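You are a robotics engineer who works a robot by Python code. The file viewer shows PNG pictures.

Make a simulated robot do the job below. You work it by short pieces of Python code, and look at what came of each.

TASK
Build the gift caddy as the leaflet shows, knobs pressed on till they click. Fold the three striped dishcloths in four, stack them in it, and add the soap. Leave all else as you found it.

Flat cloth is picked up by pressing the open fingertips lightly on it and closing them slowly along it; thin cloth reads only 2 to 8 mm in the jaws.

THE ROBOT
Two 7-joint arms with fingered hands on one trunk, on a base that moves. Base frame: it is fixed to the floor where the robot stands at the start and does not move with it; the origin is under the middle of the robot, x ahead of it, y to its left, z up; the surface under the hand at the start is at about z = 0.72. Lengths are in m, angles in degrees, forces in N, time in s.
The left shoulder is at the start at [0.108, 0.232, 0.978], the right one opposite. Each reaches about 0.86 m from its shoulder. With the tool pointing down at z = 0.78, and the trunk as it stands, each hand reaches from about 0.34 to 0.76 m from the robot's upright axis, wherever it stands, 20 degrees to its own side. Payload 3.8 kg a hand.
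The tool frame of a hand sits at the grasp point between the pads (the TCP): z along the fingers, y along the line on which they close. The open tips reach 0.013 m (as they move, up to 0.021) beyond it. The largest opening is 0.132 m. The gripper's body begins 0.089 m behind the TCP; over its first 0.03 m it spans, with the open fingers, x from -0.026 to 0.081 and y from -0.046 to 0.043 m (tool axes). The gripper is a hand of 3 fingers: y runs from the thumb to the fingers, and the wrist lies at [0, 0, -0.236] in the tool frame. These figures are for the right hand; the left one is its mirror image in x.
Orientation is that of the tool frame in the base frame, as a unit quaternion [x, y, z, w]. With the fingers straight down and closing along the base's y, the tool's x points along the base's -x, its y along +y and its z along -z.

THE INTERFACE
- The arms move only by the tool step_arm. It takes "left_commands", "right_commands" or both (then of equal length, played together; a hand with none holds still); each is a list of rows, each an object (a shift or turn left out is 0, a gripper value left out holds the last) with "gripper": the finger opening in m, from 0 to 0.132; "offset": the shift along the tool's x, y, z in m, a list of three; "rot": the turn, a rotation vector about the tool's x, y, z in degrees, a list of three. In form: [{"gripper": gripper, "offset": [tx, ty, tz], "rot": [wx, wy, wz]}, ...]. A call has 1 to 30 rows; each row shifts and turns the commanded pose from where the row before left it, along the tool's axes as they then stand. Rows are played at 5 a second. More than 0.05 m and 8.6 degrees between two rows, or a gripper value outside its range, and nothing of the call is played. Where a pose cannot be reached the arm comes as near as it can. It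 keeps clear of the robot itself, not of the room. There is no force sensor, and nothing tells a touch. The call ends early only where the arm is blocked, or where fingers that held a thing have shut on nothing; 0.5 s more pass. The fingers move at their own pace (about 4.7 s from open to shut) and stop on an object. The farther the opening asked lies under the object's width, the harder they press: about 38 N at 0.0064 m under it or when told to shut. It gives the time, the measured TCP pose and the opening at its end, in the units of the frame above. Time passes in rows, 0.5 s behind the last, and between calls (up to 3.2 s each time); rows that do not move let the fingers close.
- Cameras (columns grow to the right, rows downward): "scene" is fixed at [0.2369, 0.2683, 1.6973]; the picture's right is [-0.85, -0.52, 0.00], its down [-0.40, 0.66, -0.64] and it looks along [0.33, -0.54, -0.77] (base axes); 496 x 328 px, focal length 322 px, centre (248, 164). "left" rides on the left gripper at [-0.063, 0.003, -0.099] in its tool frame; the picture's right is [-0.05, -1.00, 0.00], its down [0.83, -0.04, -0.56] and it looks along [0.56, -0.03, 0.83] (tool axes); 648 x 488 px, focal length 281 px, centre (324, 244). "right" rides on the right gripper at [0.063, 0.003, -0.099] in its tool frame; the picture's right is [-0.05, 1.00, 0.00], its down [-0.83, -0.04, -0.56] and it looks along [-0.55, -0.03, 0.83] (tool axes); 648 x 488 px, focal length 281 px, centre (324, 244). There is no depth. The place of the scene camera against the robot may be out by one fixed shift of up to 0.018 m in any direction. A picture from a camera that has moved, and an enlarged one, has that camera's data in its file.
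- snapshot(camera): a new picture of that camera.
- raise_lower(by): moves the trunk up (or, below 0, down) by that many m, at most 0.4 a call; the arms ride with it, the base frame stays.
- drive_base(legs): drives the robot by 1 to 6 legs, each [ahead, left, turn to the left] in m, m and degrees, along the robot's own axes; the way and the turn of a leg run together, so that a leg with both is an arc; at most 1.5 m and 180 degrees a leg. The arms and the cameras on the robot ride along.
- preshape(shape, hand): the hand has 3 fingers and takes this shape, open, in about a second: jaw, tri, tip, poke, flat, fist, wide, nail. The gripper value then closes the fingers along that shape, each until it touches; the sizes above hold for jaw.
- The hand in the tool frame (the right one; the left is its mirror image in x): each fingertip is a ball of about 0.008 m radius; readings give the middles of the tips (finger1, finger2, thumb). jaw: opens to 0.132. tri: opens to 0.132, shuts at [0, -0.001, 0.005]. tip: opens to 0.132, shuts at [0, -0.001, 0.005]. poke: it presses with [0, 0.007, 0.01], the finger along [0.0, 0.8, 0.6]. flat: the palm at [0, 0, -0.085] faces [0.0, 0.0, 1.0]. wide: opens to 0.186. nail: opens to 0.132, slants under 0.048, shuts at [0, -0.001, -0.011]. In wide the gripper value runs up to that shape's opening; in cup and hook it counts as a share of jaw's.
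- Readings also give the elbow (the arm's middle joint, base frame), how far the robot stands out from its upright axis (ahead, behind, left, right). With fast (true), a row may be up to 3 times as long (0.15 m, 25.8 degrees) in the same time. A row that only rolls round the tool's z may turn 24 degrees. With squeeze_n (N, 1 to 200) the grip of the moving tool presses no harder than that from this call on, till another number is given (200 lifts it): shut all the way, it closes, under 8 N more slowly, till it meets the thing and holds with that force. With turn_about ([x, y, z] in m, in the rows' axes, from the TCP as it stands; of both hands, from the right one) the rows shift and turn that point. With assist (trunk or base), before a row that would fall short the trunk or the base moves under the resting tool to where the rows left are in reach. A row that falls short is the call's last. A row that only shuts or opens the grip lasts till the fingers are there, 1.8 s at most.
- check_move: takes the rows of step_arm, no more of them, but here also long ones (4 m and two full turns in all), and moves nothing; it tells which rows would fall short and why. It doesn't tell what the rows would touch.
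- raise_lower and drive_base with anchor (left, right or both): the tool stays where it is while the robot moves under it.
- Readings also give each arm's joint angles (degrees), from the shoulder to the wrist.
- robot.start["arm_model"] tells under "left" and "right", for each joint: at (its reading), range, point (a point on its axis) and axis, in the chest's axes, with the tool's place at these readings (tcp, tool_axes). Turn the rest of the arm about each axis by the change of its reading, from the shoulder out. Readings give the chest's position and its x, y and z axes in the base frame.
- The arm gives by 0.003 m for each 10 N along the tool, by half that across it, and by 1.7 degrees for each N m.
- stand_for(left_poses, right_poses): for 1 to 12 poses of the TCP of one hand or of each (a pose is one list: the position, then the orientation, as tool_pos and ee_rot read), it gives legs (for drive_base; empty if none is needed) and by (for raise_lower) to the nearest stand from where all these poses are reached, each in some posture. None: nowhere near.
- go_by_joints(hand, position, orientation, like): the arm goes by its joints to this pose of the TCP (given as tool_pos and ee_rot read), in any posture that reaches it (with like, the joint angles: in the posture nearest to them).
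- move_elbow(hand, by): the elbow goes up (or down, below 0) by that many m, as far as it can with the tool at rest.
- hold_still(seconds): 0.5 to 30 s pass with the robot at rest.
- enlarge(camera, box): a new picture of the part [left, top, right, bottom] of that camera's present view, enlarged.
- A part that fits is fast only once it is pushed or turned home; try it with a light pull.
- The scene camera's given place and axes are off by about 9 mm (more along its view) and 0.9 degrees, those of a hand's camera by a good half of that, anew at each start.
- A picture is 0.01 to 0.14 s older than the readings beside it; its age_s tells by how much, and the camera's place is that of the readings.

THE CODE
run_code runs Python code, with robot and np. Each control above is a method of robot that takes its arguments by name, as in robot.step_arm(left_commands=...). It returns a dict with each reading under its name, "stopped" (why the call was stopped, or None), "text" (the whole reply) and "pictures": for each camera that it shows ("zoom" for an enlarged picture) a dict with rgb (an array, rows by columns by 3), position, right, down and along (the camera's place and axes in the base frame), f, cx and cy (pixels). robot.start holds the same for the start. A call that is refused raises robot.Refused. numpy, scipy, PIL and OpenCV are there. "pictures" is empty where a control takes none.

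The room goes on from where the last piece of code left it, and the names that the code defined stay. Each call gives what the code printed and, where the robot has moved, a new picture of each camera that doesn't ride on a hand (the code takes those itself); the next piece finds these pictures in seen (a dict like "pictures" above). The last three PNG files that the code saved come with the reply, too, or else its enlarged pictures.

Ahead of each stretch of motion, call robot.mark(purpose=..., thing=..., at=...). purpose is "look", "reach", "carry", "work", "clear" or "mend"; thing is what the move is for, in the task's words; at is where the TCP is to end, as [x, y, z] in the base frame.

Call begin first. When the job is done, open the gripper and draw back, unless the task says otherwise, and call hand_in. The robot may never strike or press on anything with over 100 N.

Request:
begin()

```text
The code runs in /workdir/runs/start0.
time: 0.0
left_tool_pos: [0.4232, 0.1168, 0.9247]
left_ee_rot: [-0.003, 1.0, 0.003, -0.002]
left_width: 0.1319
left_shape: jaw
left_fingertips: [[-0.0121, 0.0742, 0.0049], [0.0116, 0.0738, 0.0052], [-0.0003, -0.0754, 0.0039]]
left_joint angles: [142.5, 68.3, -73.5, 115.0, -61.6, 98.3, -8.5]
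left_elbow: [0.353, 0.4011, 1.1059]
right_tool_pos: [0.3445, -0.2762, 0.9165]
right_ee_rot: [-0.002, 1.0, -0.003, 0.001]
right_width: 0.1319
right_shape: jaw
right_fingertips: [[0.0122, 0.0736, 0.0048], [-0.012, 0.0738, 0.0047], [0.0005, -0.0747, 0.004]]
right_joint angles: [149.3, 104.4, -80.3, 134.3, 123.8, -101.0, -25.6]
right_elbow: [0.198, -0.5259, 1.0809]
trunk travel left (down, up): [-0.264, 0.218]
robot x, y, heading: [0.0011, -0.0009, -0.2]
stands out: [0.51, 0.3, 0.46, 0.59]
chest position: [0.0611, -0.0, 0.9683]
chest axes: [[0.8234, 0.0, -0.5674], [0.0, 1.0, 0.0], [0.5674, 0.0, 0.8234]]
at 0 s; pictures: scene
```

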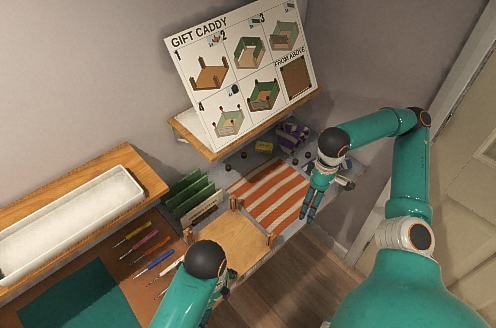

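```python
import json
from PIL import Image
print(robot.start.keys())
print(robot.start['arm_model'])
def sv(p,name,s=1):
    im=Image.fromarray(p['rgb'])
    if s!=1: im=im.resize((int(im.width*s),int(im.height*s)),Image.LANCZOS)
    im.save(name)
r=robot.enlarge(camera='scene',box=[160,0,330,160]); sv(r['pictures']['zoom'],'a.png'); print(r['text'], r['pictures']['zoom']['rgb'].shape)
r=robot.snapshot(camera='left'); sv(r['pictures']['left'],'l.png'); L0=r['pictures']['left']
r=robot.snapshot(camera='right'); sv(r['pictures']['right'],'r.png'); R0=r['pictures']['right']
print(r['text'])
```

```text
dict_keys(['stopped', 'text', 'time', 'left_tool_pos', 'left_ee_rot', 'left_width', 'left_shape', 'left_fingertips', 'left_joint angles', 'left_elbow', 'right_tool_pos', 'right_ee_rot', 'right_width', 'right_shape', 'right_fingertips', 'right_joint angles', 'right_elbow', 'trunk travel left (down, up)', 'robot x, y, heading', 'stands out', 'chest position', 'chest axes', 'pictures', 'arm_model'])
{'left': {'at': [142.47, 68.31, -73.55, 115.04, -61.64, 98.33, -8.45], 'range': [[-66.0, 170.0], [-23.0, 147.0], [-147.0, 147.0], [2.0, 144.0], [-164.0, 164.0], [-115.0, 115.0], [-172.0, 172.0]], 'point': [[0.02, 0.1739, 0.0], [0.0324, 0.2321, 0.0349], [0.0694, 0.2898, 0.1032], [0.1625, 0.4008, 0.2788], [0.1801, 0.3136, 0.3238], [0.1895, 0.1156, 0.3647], [0.2205, 0.1158, 0.3193]], 'axis': [[0.0, -0.9553, -0.2955], [-0.7931, -0.18, 0.5819], [-0.3823, -0.5967, -0.7056], [0.8949, -0.0489, -0.4436], [-0.0467, 0.9783, -0.2021], [0.8157, 0.1542, 0.5576], [-0.5638, -0.0044, 0.8259]], 'slides': [False, False, False, False, False, False, False], 'tcp': [0.3228, 0.1166, 0.1695], 'tool_axes': [[-0.8259, -0.0072, -0.5638], [-0.0085, 1.0, -0.0004], [0.5638, 0.0044, -0.8259]]}, 'right': {'at': [149.29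, 104.4, -80.35, 134.3, 123.77, -101.01, -25.61], 'range': [[-66.0, 170.0], [-23.0, 147.0], [-147.0, 147.0], [2.0, 144.0], [-164.0, 164.0], [-115.0, 115.0], [-172.0, 172.0]], 'point': [[0.02, -0.1739, 0.0], [0.0304, -0.2317, 0.0362], [0.0328, -0.3228, 0.0686], [0.049, -0.5259, 0.1702], [0.0798, -0.4546, 0.2328], [0.1282, -0.275, 0.3124], [0.1595, -0.2752, 0.2672]], 'axis': [[0.0, -0.9553, 0.2955], [0.8598, -0.1509, -0.4878], [0.0248, -0.9419, 0.3351], [-0.9332, 0.0984, 0.3457], [0.2393, 0.8877, 0.3933], [0.7417, -0.4286, 0.516], [0.5694, -0.0045, -0.8221]], 'slides': [False, False, False, False, False, False, False], 'tcp': [0.2627, -0.276, 0.1181], 'tool_axes': [[-0.8221, -0.0041, -0.5693], [-0.0008, 1.0, -0.006], [0.5694, -0.0045, -0.8221]]}}
2.05 times; it has an f, cx and cy of its own (328, 496, 3)
taken
at 0 s; pictures: a.png, l.png, r.png
```

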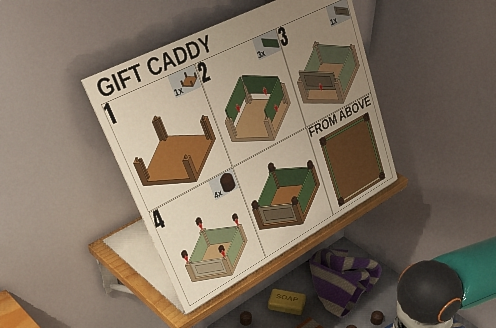

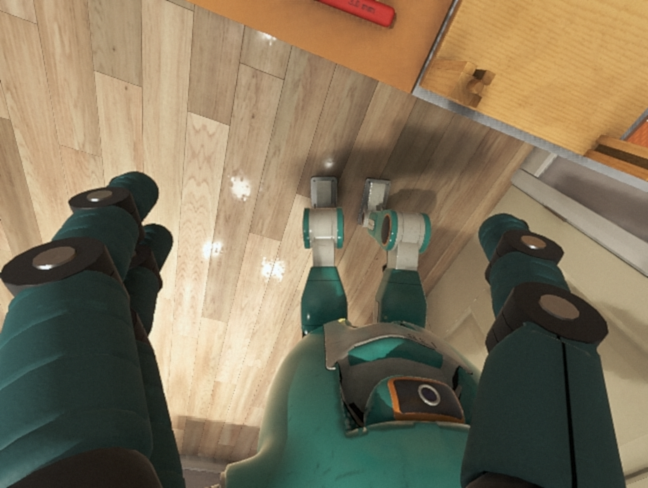

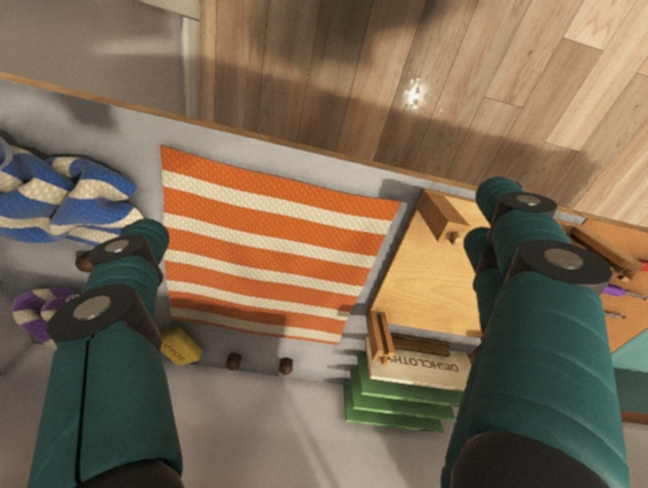

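```python
def zoom(cam,box,name,s=2):
    r=robot.enlarge(camera=cam,box=box); p=r['pictures']['zoom']; sv(p,name,s); return p
zoom('scene',[165,25,245,100],'a.png')
zoom('scene',[225,0,320,70],'b.png')
zoom('scene',[195,60,320,145],'c.png')
```

```text
at 0 s; pictures: a.png, b.png, c.png
```

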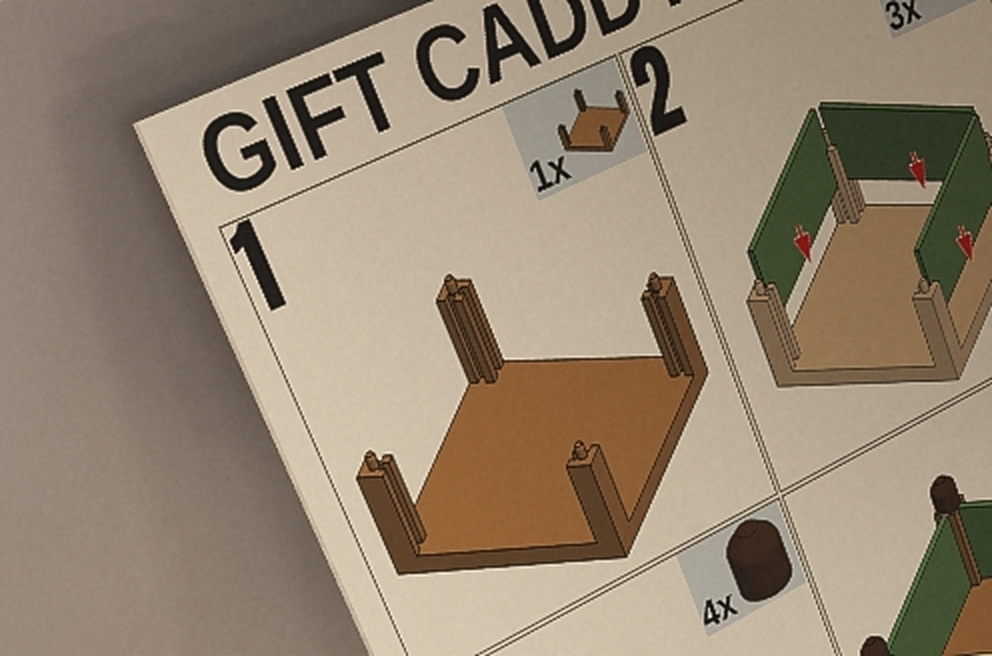

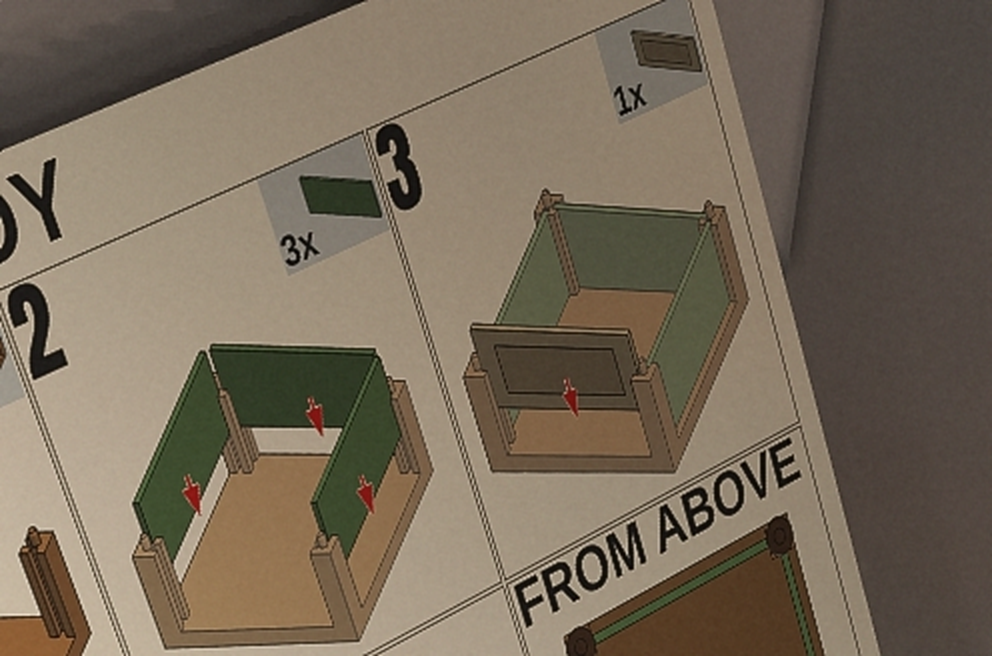

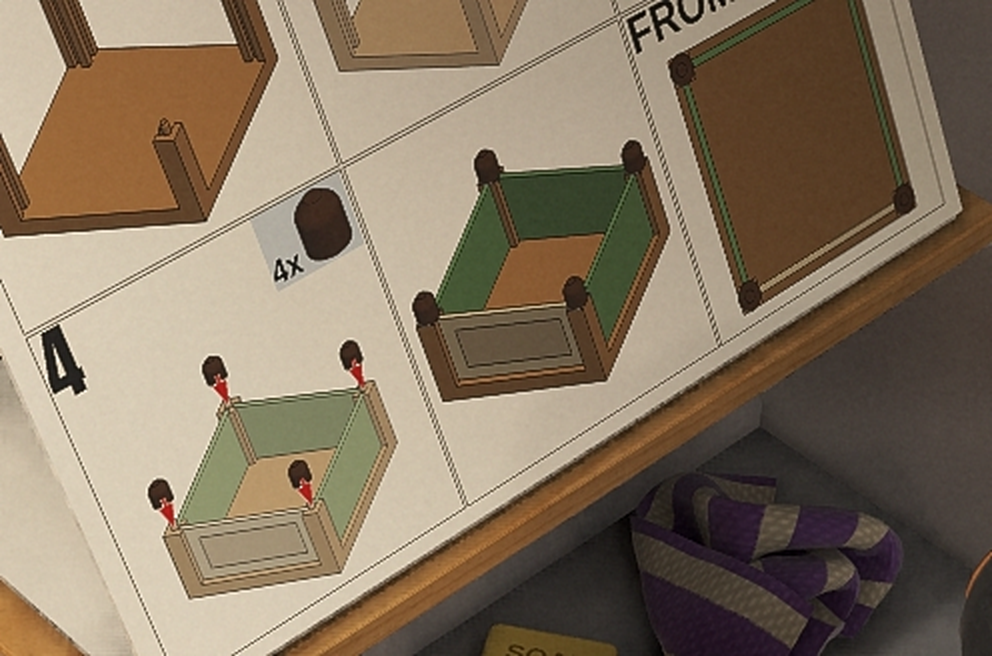

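```python
zoom('scene',[150,160,270,260],'a.png')
zoom('scene',[215,110,370,215],'b.png')
zoom('scene',[170,185,300,290],'c.png')
```

```text
at 0 s; pictures: a.png, b.png, c.png
```

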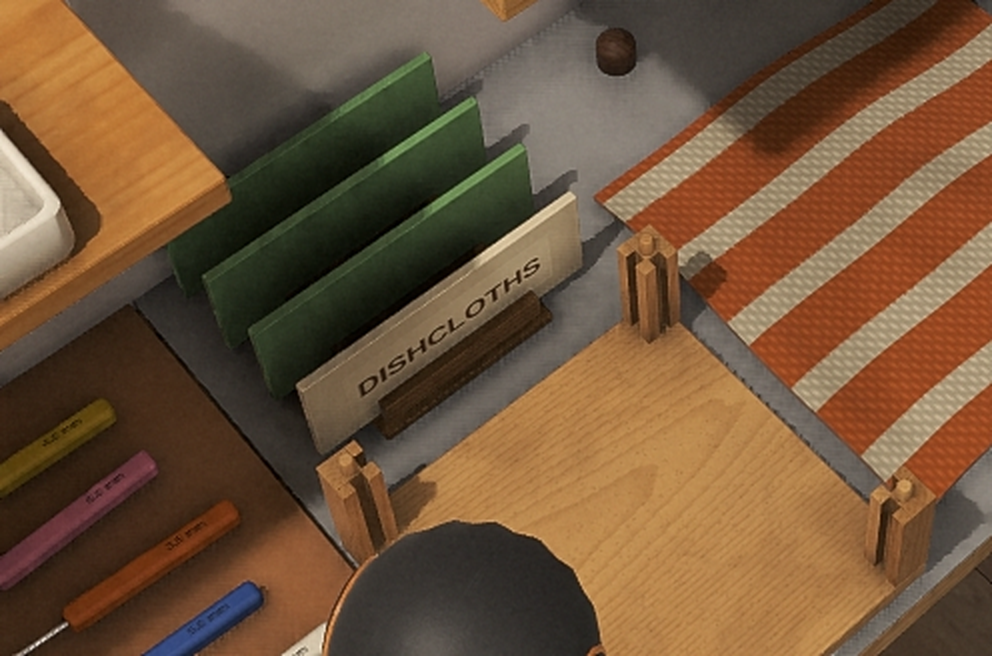

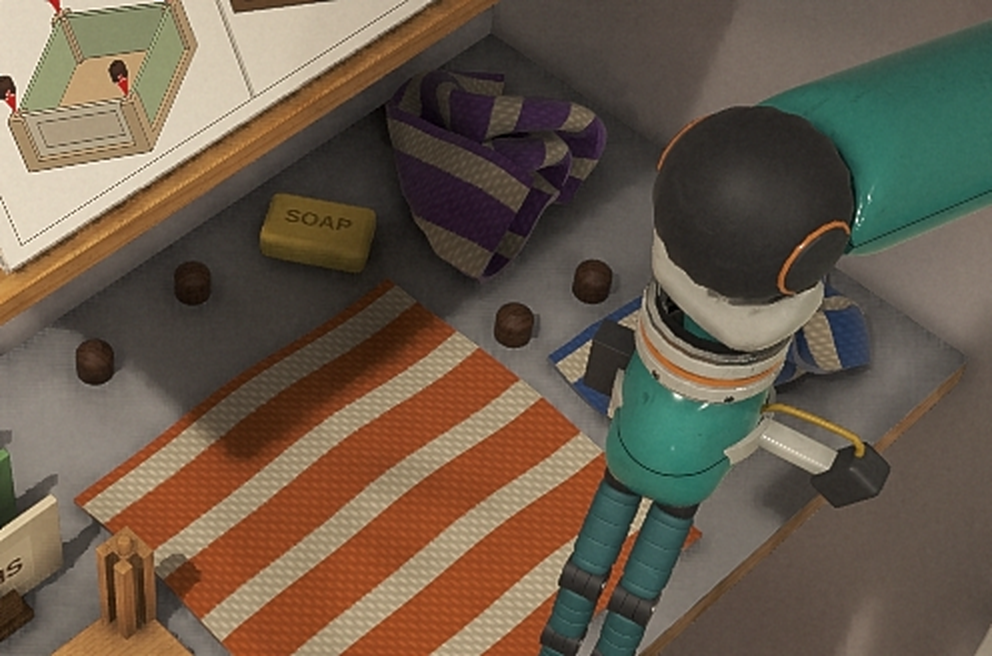

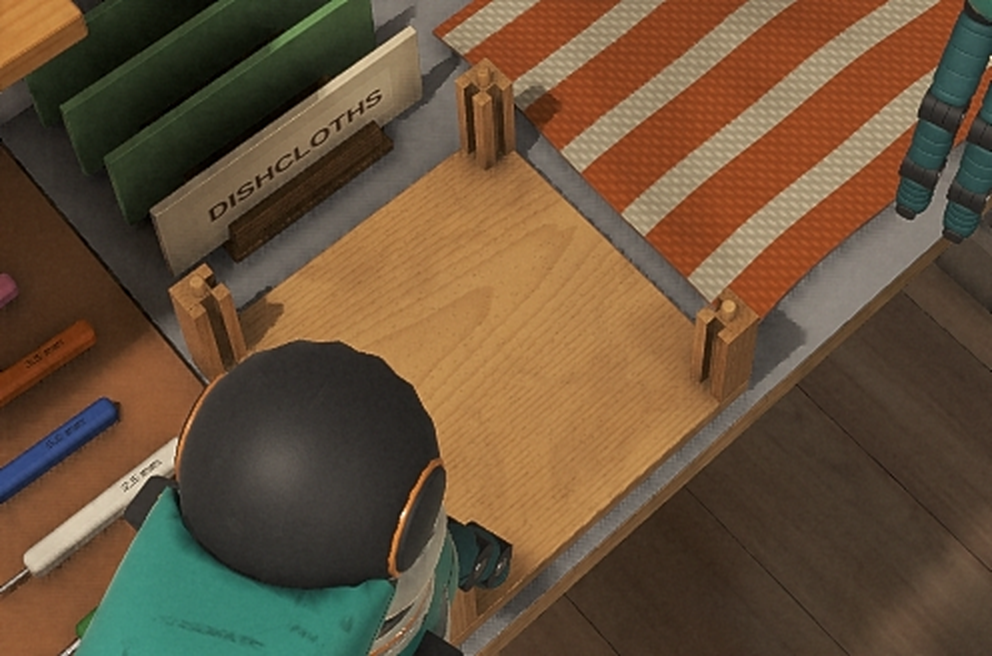

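```python
from scipy.spatial.transform import Rotation as Rot
import cv2
def ray(p,u,v):
    d=np.array(p['along'])+np.array(p['right'])*(u-p['cx'])/p['f']+np.array(p['down'])*(v-p['cy'])/p['f']
    return np.array(p['position'],float), d/np.linalg.norm(d)
def onz(p,u,v,z):
    o,d=ray(p,u,v); return o+d*(z-o[2])/d[2]
def proj(p,X):
    X=np.asarray(X,float)-np.array(p['position'])
    M=np.array([p['right'],p['down'],p['along']]).T
    c=np.linalg.solve(M,X.T).T
    return np.stack([p['cx']+p['f']*c[...,0]/c[...,2],p['cy']+p['f']*c[...,1]/c[...,2]],-1)
def tri(*obs):
    A=np.zeros((3,3));b=np.zeros(3);rs=[]
    for p,u,v in obs:
        o,d=ray(p,u,v);M=np.eye(3)-np.outer(d,d);A+=M;b+=M@o;rs.append((o,M))
    X=np.linalg.solve(A,b)
    return X.round(4),[round(float(np.linalg.norm(M@(X-o))),4) for o,M in rs]
S0=robot.snapshot(camera='scene')['pictures']['scene']
for p in (S0,L0,R0): print({k:v for k,v in p.items() if k!='rgb'})
Z1=zoom('right',[330,160,650,440],'a.png',1.5)
Z2=zoom('right',[0,110,300,400],'b.png',1.5)
Z3=zoom('left',[400,0,648,190],'c.png',1.5)
for p in (Z1,Z2,Z3): print(p['rgb'].shape,{k:v for k,v in p.items() if k!='rgb'})
```

```text
{'position': array([0.2369, 0.2683, 1.6973]), 'right': array([-0.8517, -0.524 ,  0.    ]), 'down': array([-0.4034,  0.6557, -0.6382]), 'along': array([ 0.3344, -0.5436, -0.7699]), 'f': 322.1, 'cx': 248.0, 'cy': 164.0, 'age_s': 0.094}
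{'position': array([0.4867, 0.1211, 1.0233]), 'right': array([ 0.0594, -0.9983, -0.0058]), 'down': array([-0.8271, -0.0524,  0.5596]), 'along': array([-0.5588, -0.0285, -0.8287]), 'f': 280.8, 'cx': 324.0, 'cy': 244.0, 'age_s': 0.033}
{'position': array([ 0.2813, -0.2729,  1.0152]), 'right': array([ 0.0477,  0.9989, -0.0032]), 'down': array([ 0.8302, -0.0378,  0.5562]), 'along': array([ 0.5554, -0.0291, -0.8311]), 'f': 280.8, 'cx': 324.0, 'cy': 244.0, 'age_s': 0.024}
Traceback (most recent call last):
  File "code4", line 21, in <module>
    Z1=zoom('right',[330,160,650,440],'a.png',1.5)
  File "code2", line 2, in zoom
    r=robot.enlarge(camera=cam,box=box); p=r['pictures']['zoom']; sv(p,name,s); return p
Refused: 650 is not a number from 0 to 648
at 0 s; pictures: none, as the robot has not moved
```

```python
Z1=zoom('right',[330,160,648,440],'a.png',1.5)
Z2=zoom('right',[0,110,300,400],'b.png',1.5)
Z3=zoom('left',[400,0,648,190],'c.png',1.5)
for p in (Z1,Z2,Z3): print(p['rgb'].shape,{k:v for k,v in p.items() if k!='rgb'})
```

```text
(488, 648, 3) {'position': array([ 0.2813, -0.2729,  1.0152]), 'right': array([ 0.0477,  0.9989, -0.0032]), 'down': array([ 0.8302, -0.0378,  0.5562]), 'along': array([ 0.5554, -0.0291, -0.8311]), 'f': 489.4, 'cx': 83.3, 'cy': 146.4, 'age_s': 0.024}
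(488, 648, 3) {'position': array([ 0.2813, -0.2729,  1.0152]), 'right': array([ 0.0477,  0.9989, -0.0032]), 'down': array([ 0.8302, -0.0378,  0.5562]), 'along': array([ 0.5554, -0.0291, -0.8311]), 'f': 472.5, 'cx': 545.2, 'cy': 225.5, 'age_s': 0.024}
(488, 648, 3) {'position': array([0.4867, 0.1211, 1.0233]), 'right': array([ 0.0594, -0.9983, -0.0058]), 'down': array([-0.8271, -0.0524,  0.5596]), 'along': array([-0.5588, -0.0285, -0.8287]), 'f': 721.2, 'cx': -184.2, 'cy': 626.7, 'age_s': 0.033}
at 0 s; pictures: a.png, b.png, c.png
```

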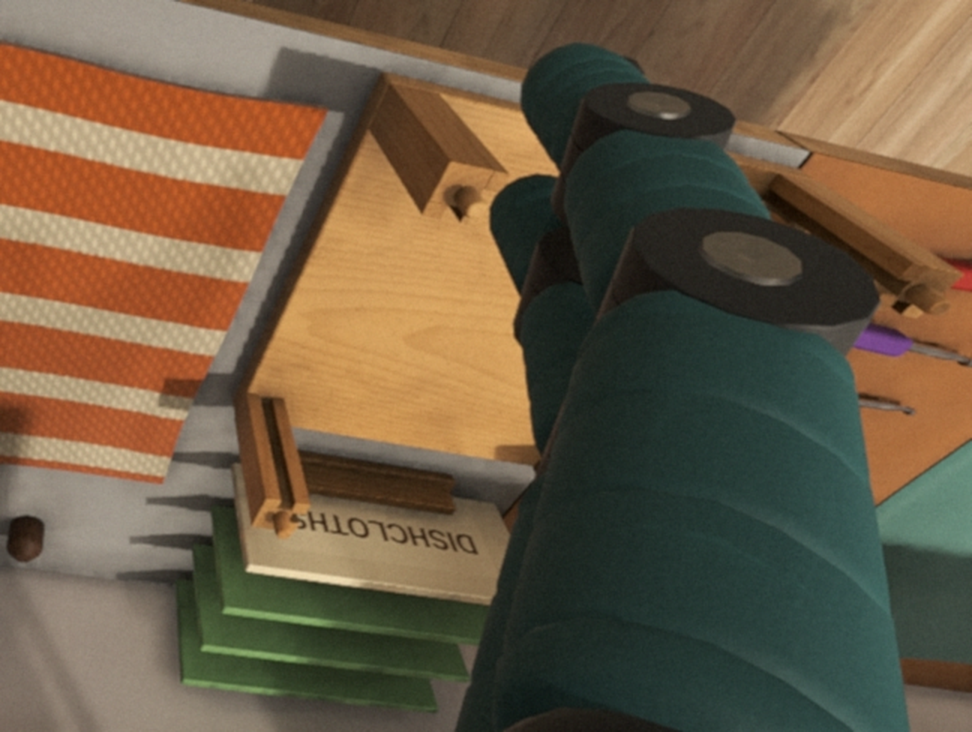

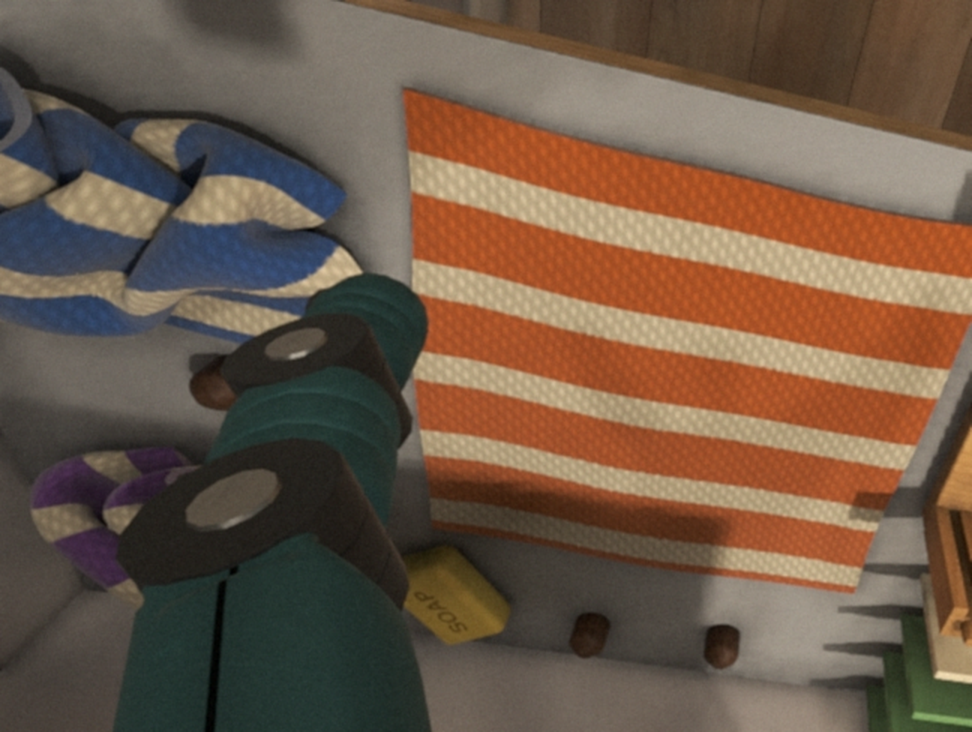

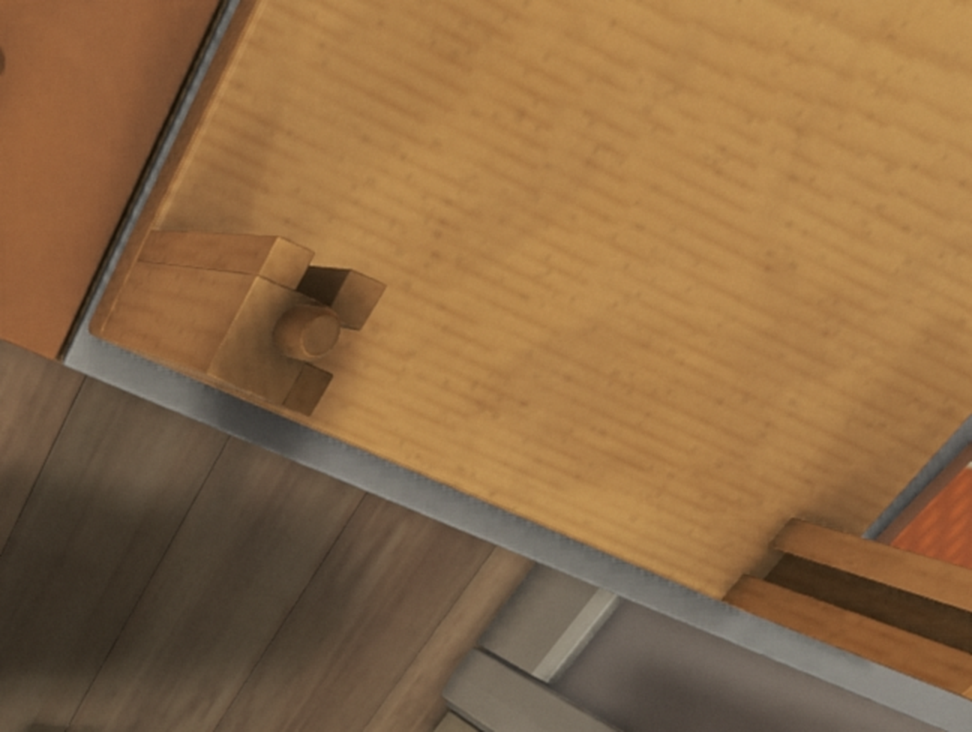

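```python
from PIL import ImageDraw
def ortho(p,z,xr,yr,res=0.001,grid=0.05,name=None):
    # picture: up=+x, left=+y
    xs=np.arange(xr[1],xr[0],-res); ys=np.arange(yr[1],yr[0],-res)
    X,Y=np.meshgrid(xs,ys,indexing='ij')
    P=np.stack([X,Y,np.full_like(X,z)],-1)
    uv=proj(p,P.reshape(-1,3)).reshape(X.shape+(2,)).astype(np.float32)
    im=cv2.remap(p['rgb'],uv[...,0]-0.5,uv[...,1]-0.5,cv2.INTER_CUBIC)
    I=Image.fromarray(im);d=ImageDraw.Draw(I,'RGBA')
    if grid:
        for x in np.arange(np.ceil(xr[0]/grid)*grid,xr[1],grid):
            r=(xr[1]-x)/res; d.line([(0,r),(I.width,r)],fill=(0,255,255,70)); d.text((2,r),'%.3f'%x,fill=(255,255,0,255))
        for y in np.arange(np.ceil(yr[0]/grid)*grid,yr[1],grid):
            c=(yr[1]-y)/res; d.line([(c,0),(c,I.height)],fill=(0,255,255,70)); d.text((c+2,2),'%.3f'%y,fill=(255,255,0,255))
    if name: I.save(name)
    return I
SZ=robot.enlarge(camera='scene',box=[140,100,380,290])['pictures']['zoom']
ortho(SZ,0.72,(0.15,0.85),(-0.75,0.3),name='a.png')
ortho(R0,0.72,(0.15,0.85),(-0.75,0.3),name='b.png')
ortho(L0,0.72,(0.15,0.85),(-0.75,0.3),name='c.png')
```

```text
at 0 s; pictures: a.png, b.png, c.png
```

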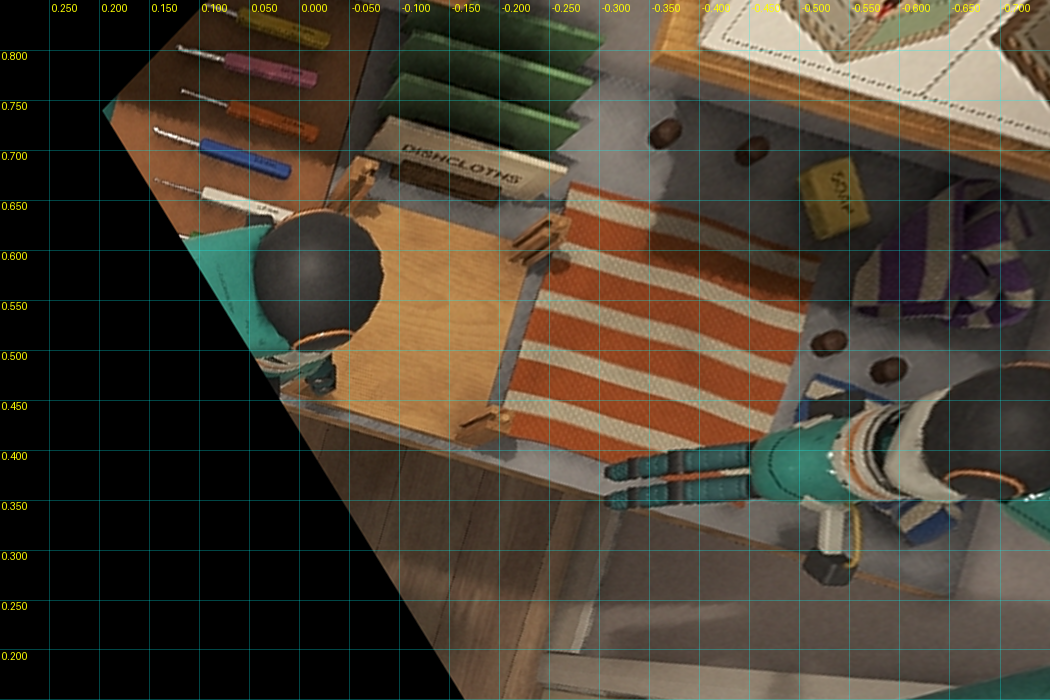

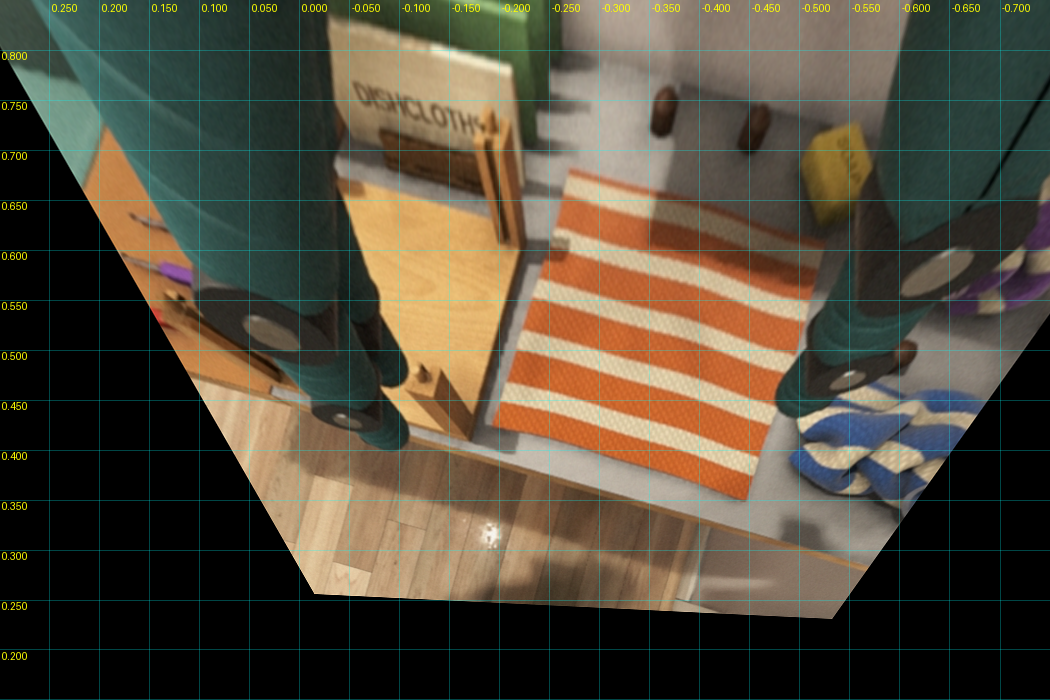

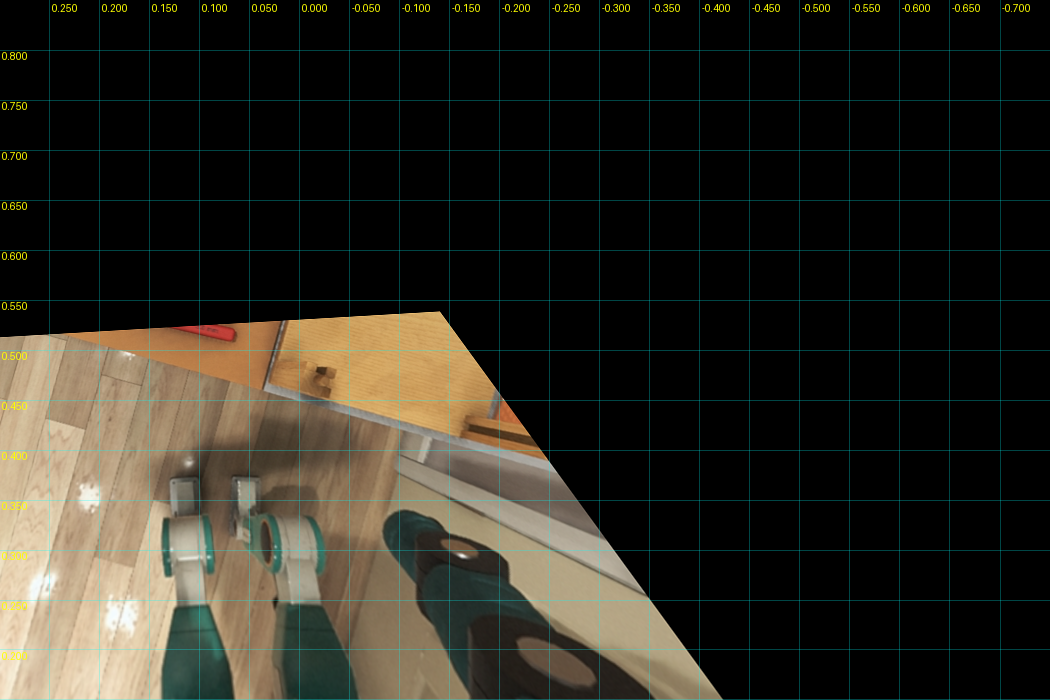

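```python
ZA=zoom('scene',[155,165,238,220],'a.png',2)
ZB=zoom('scene',[170,195,253,250],'b.png',2)
ZC=zoom('scene',[215,195,298,255],'c.png',2)
```

```text
at 0 s; pictures: a.png, b.png, c.png
```

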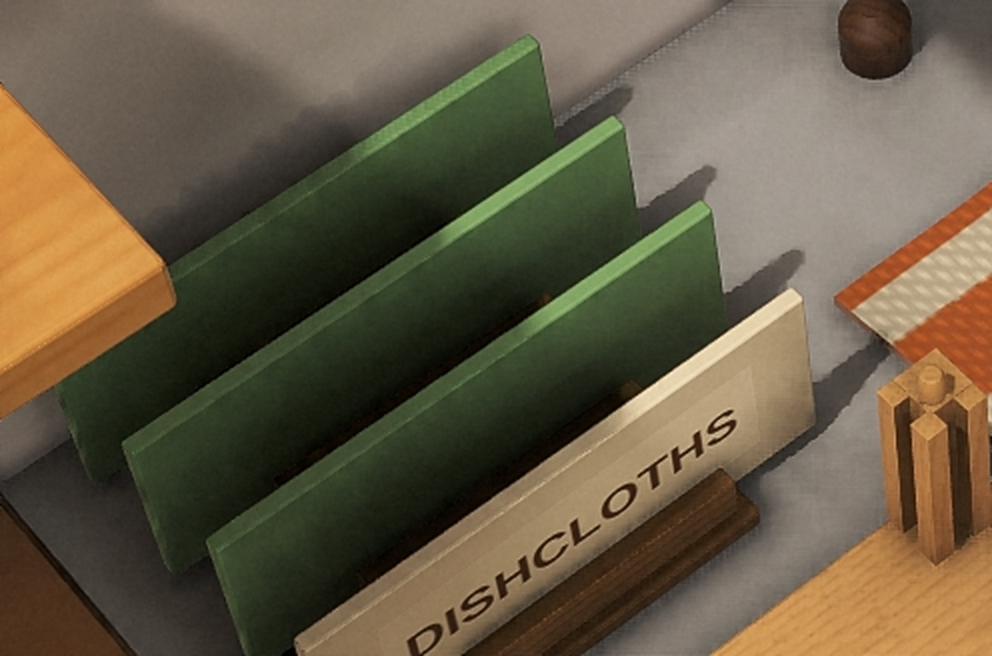

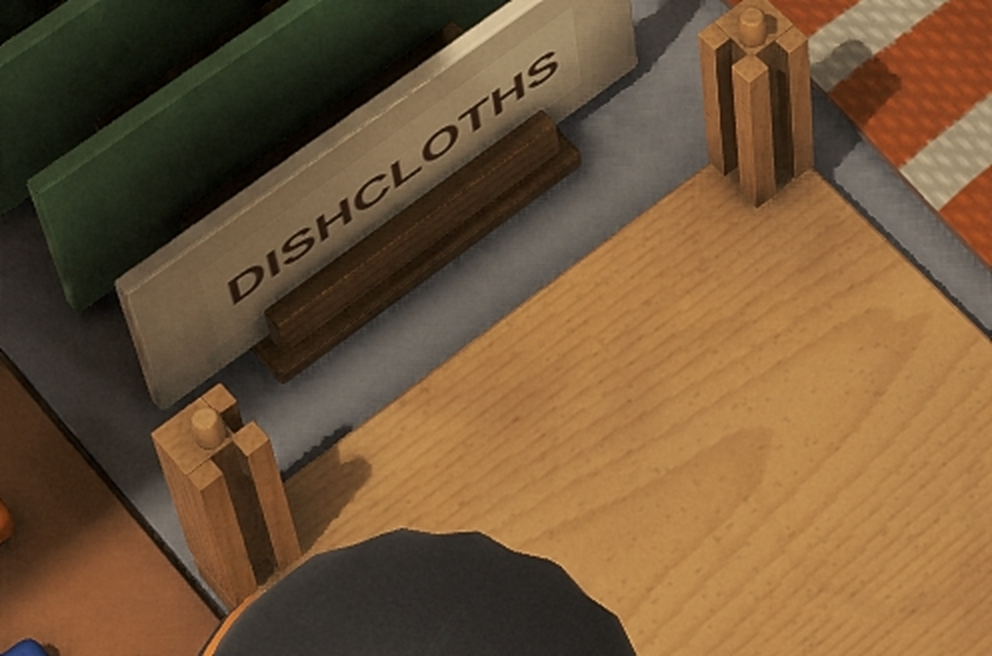

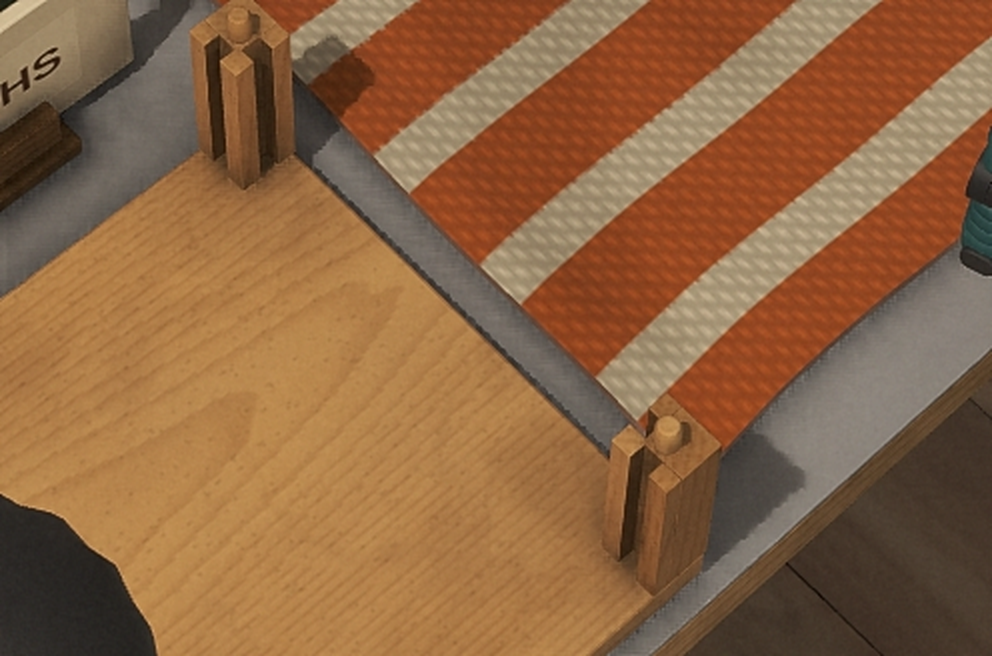

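```python
def T(*obs):
    return tri(*[(p,u/s,v/s) for p,u,v,s in obs])
th=np.radians(-16.2)
def toT(X,th=th):
    X=np.asarray(X,float);c,s=np.cos(th),np.sin(th)
    return np.stack([c*X[...,0]+s*X[...,1],-s*X[...,0]+c*X[...,1],X[...,2]],-1).round(4)
for n,o in dict(labelTR=[(ZA,801,303,2),(Z1,247,570,1.5)],labelBR=[(ZA,815,427,2),(Z1,233,465,1.5)],
  g1TR=[(ZA,712,210,2),(Z1,224,610,1.5)],g2TR=[(ZA,624,125,2),(Z1,203,648,1.5)],g3TR=[(ZA,538,43,2),(Z1,183,683,1.5)],
  pegBR=[(ZB,752,14,2),(Z1,284,528,1.5)],pegFR=[(ZC,668,428,2),(Z1,467,200,1.5)],pegFL=[(Z3,322,335,1.5),(Z1,925,297,1.5)],
  postFRtop=[(ZC,720,447,2),(Z1,452,162,1.5)],
  clothBL=[(ZA,835,298,2),(Z1,163,483,1.5)],clothFL=[(ZC,0,0,2),(Z1,327,108,1.5)],
  baseFL=[(Z3,90,330,1.5),(Z1,780,175,1.5)]).items():
    X,e=T(*o);print(n,X,toT(X),e)
for n,(p,u,v) in dict(lTL=(ZB,120,292),lTLb=(ZB,115,281),lTR=(ZA,801,303),lTRb=(ZA,790,290),g1L=(ZA,217,549),g1Lb=(ZA,206,540),g1R=(ZA,712,210),g1Rb=(ZA,702,201),g2L=(ZA,132,452),g2R=(ZA,624,125),g3R=(ZA,538,43),pegBL=(ZB,206,418),pegBR=(ZB,752,14),pegFR=(ZC,668,428)).items():
    print(n,toT(onz(p,u/2,v/2,0.80)))
```

```text
labelTR [ 0.644  -0.2251  0.7981] [ 0.6812 -0.0365  0.7981] [0.0038, 0.0038]
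labelBR [ 0.6441 -0.225   0.7332] [ 0.6813 -0.0364  0.7332] [0.0034, 0.0034]
g1TR [ 0.6832 -0.2369  0.7988] [ 0.7222 -0.0369  0.7988] [0.0023, 0.0023]
g2TR [ 0.7228 -0.2481  0.7995] [ 0.7633 -0.0366  0.7995] [0.0021, 0.0021]
g3TR [ 0.763  -0.2596  0.8   ] [ 0.8051 -0.0364  0.8   ] [0.0023, 0.0023]
pegBR [ 0.592  -0.2142  0.8115] [ 0.6283 -0.0405  0.8115] [0.0005, 0.0005]
pegFR [ 0.4172 -0.1644  0.8055] [ 0.4465 -0.0415  0.8055] [0.0014, 0.0014]
pegFL [0.4731 0.0157 0.8028] [0.4499 0.1471 0.8028] [0.0016, 0.0016]
postFRtop [ 0.404  -0.1698  0.8006] [ 0.4353 -0.0503  0.8006] [0.0024, 0.0024]
clothBL [ 0.6657 -0.2674  0.7297] [ 0.7139 -0.0711  0.7297] [0.0019, 0.0019]
clothFL [ 0.55   -0.1852  0.7443] [ 0.5798 -0.0244  0.7443] [0.1243, 0.1243]
baseFL [0.4694 0.0287 0.7134] [0.4428 0.1585 0.7134] [0.0025, 0.0025]
lTL [0.6793 0.1369 0.8   ]
lTLb [0.6829 0.136  0.8   ]
lTR [ 0.6766 -0.0328  0.8   ]
lTRb [ 0.6821 -0.0333  0.8   ]
g1L [0.7199 0.1356 0.8   ]
g1Lb [0.7243 0.1362 0.8   ]
g1R [ 0.7192 -0.0344  0.8   ]
g1Rb [ 0.7237 -0.0343  0.8   ]
g2L [0.7617 0.1355 0.8   ]
g2R [ 0.761  -0.0346  0.8   ]
g3R [ 0.803  -0.0345  0.8   ]
pegBL [0.6334 0.1416 0.8   ]
pegBR [ 0.634  -0.0449  0.8   ]
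pegFR [ 0.4469 -0.0434  0.8   ]
at 0 s; pictures: none, as the robot has not moved
```

```python
ZD=zoom('scene',[100,95,260,200],'a.png',2)
ZE=zoom('scene',[260,50,420,230],'b.png',2)
for n,(p,u,v) in dict(w1=(ZA,556,122),w2=(ZA,730,2),w3=(ZA,5,490)).items(): print(n,toT(onz(p,u/2,v/2,0.72)))
for n,(p,u,v) in dict(w1=(Z1,10,570),w2=(Z1,178,585),w3=(Z2,420,640),w4=(Z2,865,688),rw1=(Z2,0,428),corner=(Z2,85,585),fe1=(Z2,345,0),fe2=(Z2,970,143)).items(): print(n,toT(onz(p,u/1.5,v/1.5,0.72)))
```

```text
w1 [ 0.8309 -0.0511  0.72  ]
w2 [ 0.8325 -0.1237  0.72  ]
w3 [0.8301 0.1542 0.72  ]
w1 [ 0.8496 -0.1481  0.72  ]
w2 [ 0.8396 -0.0268  0.72  ]
w3 [ 0.8525 -0.3508  0.72  ]
w4 [ 0.8364 -0.0308  0.72  ]
rw1 [ 0.7021 -0.562   0.72  ]
corner [ 0.8413 -0.5609  0.72  ]
fe1 [ 0.4302 -0.3495  0.72  ]
fe2 [ 0.4269 -0.0991  0.72  ]
at 0 s; pictures: a.png, b.png
```

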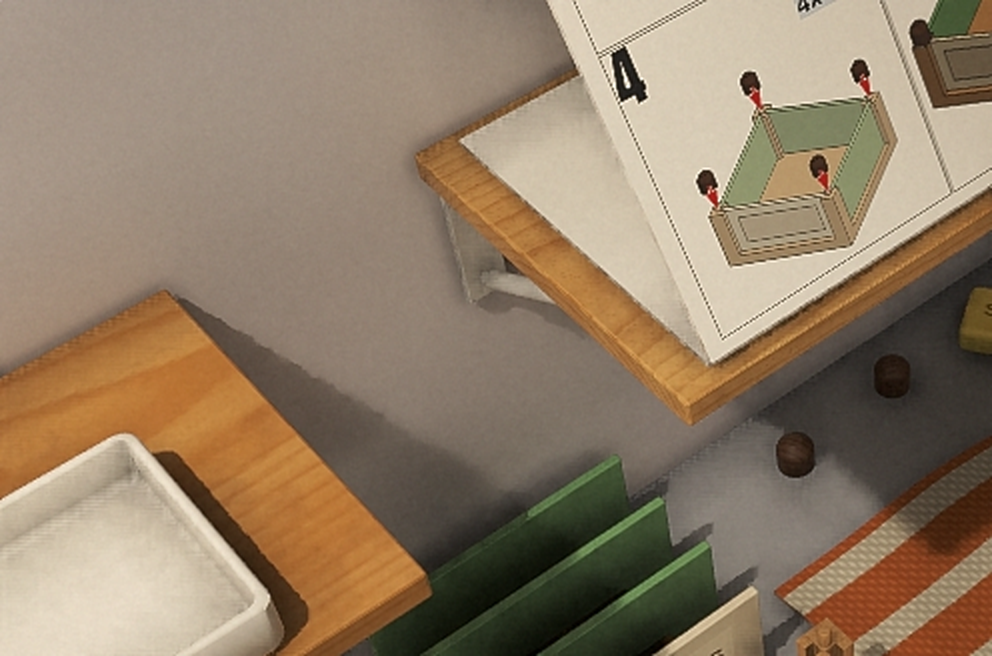

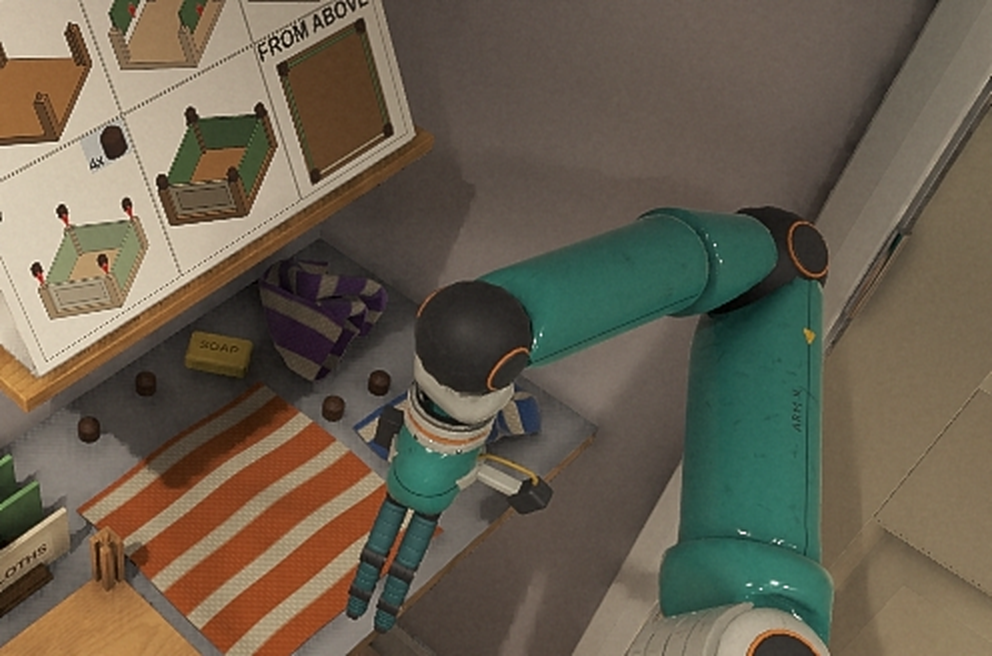

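```python
def fromT(U,th=th):
    U=np.asarray(U,float);c,s=np.cos(th),np.sin(th)
    return np.stack([c*U[...,0]-s*U[...,1],s*U[...,0]+c*U[...,1],U[...,2]],-1)
eu=fromT([1,0,0]);ev=fromT([0,1,0]);ez=np.array([0,0,1.])
def onplane(p,u,v,n,c):
    o,d=ray(p,u,v);return o+d*(c-n@o)/(n@d)
A=onplane(ZD,416/2,157/2,eu,0.832);print('leaflet shelf back-left top',toT(A))
print('front-left top',toT(onz(ZD,690/2,405/2,A[2])), 'front right',toT(onz(ZE,432/2,138/2,A[2])))
print('under', toT(onplane(ZD,692/2,424/2,ev,toT(A)[1])))
print('bracket bottom',toT(onplane(ZD,472/2,302/2,eu,0.832)))
print('leaflet bottom left',toT(onz(ZD,712/2,365/2,A[2])))
B=onplane(ZD,167/2,290/2,eu,0.832);print('left shelf back-right top',toT(B))
print('front-right top',toT(onz(ZD,428/2,575/2,B[2])))
print('table right front',toT(onz(ZE,597/2,428/2,0.72)),'corner',toT(onz(ZE,320/2,240/2,0.72)))
print('door frame',toT(onplane(ZE,820/2,225/2,ev,-0.56)),toT(onplane(ZE,585/2,650/2,ev,-0.56)))
for k,(u,v) in enumerate([(88,428),(145,383),(333,407),(379,382)]): print('knob',toT(onz(ZE,u/2,v/2,0.73)))
print('soap',toT(onz(ZE,218/2,350/2,0.74)))
print('elbow',toT(robot.start['right_elbow']),toT(robot.start['left_elbow']))
print(toT([0.108,-0.232,0.978]),toT([0.108,0.232,0.978]))
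```

```text
leaflet shelf back-left top [0.832  0.0278 1.0529]
front-left top [0.6235 0.0269 1.0529] front right [ 0.6235 -0.4279  1.0529]
under [0.6225 0.0278 1.0418]
bracket bottom [0.832  0.0181 0.9463]
leaflet bottom left [0.6349 0.0059 1.0529]
left shelf back-right top [0.832  0.1581 1.0537]
front-right top [0.6228 0.1584 1.0537]
table right front [ 0.4257 -0.5551  0.72  ] corner [ 0.8291 -0.5549  0.72  ]
door frame [ 0.3316 -0.56    1.0631] [ 0.3256 -0.56    0.36  ]
knob [ 0.7857 -0.146   0.73  ]
knob [ 0.7924 -0.233   0.73  ]
knob [ 0.6308 -0.3602  0.73  ]
knob [ 0.6212 -0.424   0.73  ]
soap [ 0.7677 -0.3198  0.74  ]
elbow [ 0.3369 -0.4498  1.0809] [0.2271 0.4837 1.1059]
[ 0.1684 -0.1927  0.978 ] [0.039  0.2529 0.978 ]
at 0 s; pictures: none, as the robot has not moved
```

```python
AM=robot.start['arm_model']
st=robot.start
def fk(hand,q,cp,ca):
    m=AM[hand];R=np.eye(3);t=np.zeros(3);pts=[]
    for i in range(7):
        p=np.array(m['point'][i]);a=np.array(m['axis'][i]);a=a/np.linalg.norm(a)
        pts.append(R@p+t)
        Ri=Rot.from_rotvec(a*np.radians(q[i]-m['at'][i])).as_matrix()
        t=t+R@(p-Ri@p);R=R@Ri
    C=np.array(ca).T;cp=np.array(cp)
    tcp=cp+C@(R@np.array(m['tcp'])+t);Rt=C@R@np.array(m['tool_axes']).T
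    return tcp,Rt,np.array([cp+C@p for p in pts])
for h in ('left','right'):
    tcp,Rt,pts=fk(h,st[h+'_joint angles'],st['chest position'],st['chest axes'])
    print(tcp.round(4),Rt.round(3),pts.round(3),np.linalg.norm(pts[3]-pts[1]),np.linalg.norm(pts[5]-pts[3]),sep='\n')
# feet
for uv in [(323,178),(378,178),(323,225),(405,228)]: print(onz(L0,*uv,0.0).round(3),onz(L0,*uv,0.15).round(3))
zoom('left',[200,120,520,400],'a.png',1.5)
zoom('scene',[300,130,380,230],'b.png',2)
zoom('scene',[130,170,496,328],'c.png',2)
```

```text
[0.4231 0.1162 0.9252]
[[-1.    -0.006 -0.004]
 [-0.006  1.     0.003]
 [ 0.004  0.003 -1.   ]]
[[0.078 0.174 0.957]
 [0.108 0.232 0.979]
 [0.177 0.29  1.014]
 [0.353 0.401 1.106]
 [0.393 0.314 1.133]
 [0.424 0.116 1.162]
 [0.424 0.116 1.107]]
0.3238326482693048
0.29907571731699184
[ 0.3444 -0.2758  0.9167]
[[-1.    -0.004  0.003]
 [-0.004  1.    -0.004]
 [-0.003 -0.004 -1.   ]]
[[ 0.078 -0.174  0.957]
 [ 0.107 -0.232  0.981]
 [ 0.127 -0.323  1.006]
 [ 0.198 -0.526  1.081]
 [ 0.259 -0.455  1.115]
 [ 0.344 -0.275  1.153]
 [ 0.344 -0.275  1.098]]
0.3238121744476978
0.299069298847513
[0.098 0.108 0.   ] [0.155 0.11  0.15 ]
[ 0.111 -0.1    0.   ] [ 0.166 -0.068  0.15 ]
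[-0.107  0.096  0.   ] [-0.02  0.1   0.15]
[-0.1   -0.251  0.   ] [-0.014 -0.196  0.15 ]
at 0 s; pictures: a.png, b.png, c.png
```

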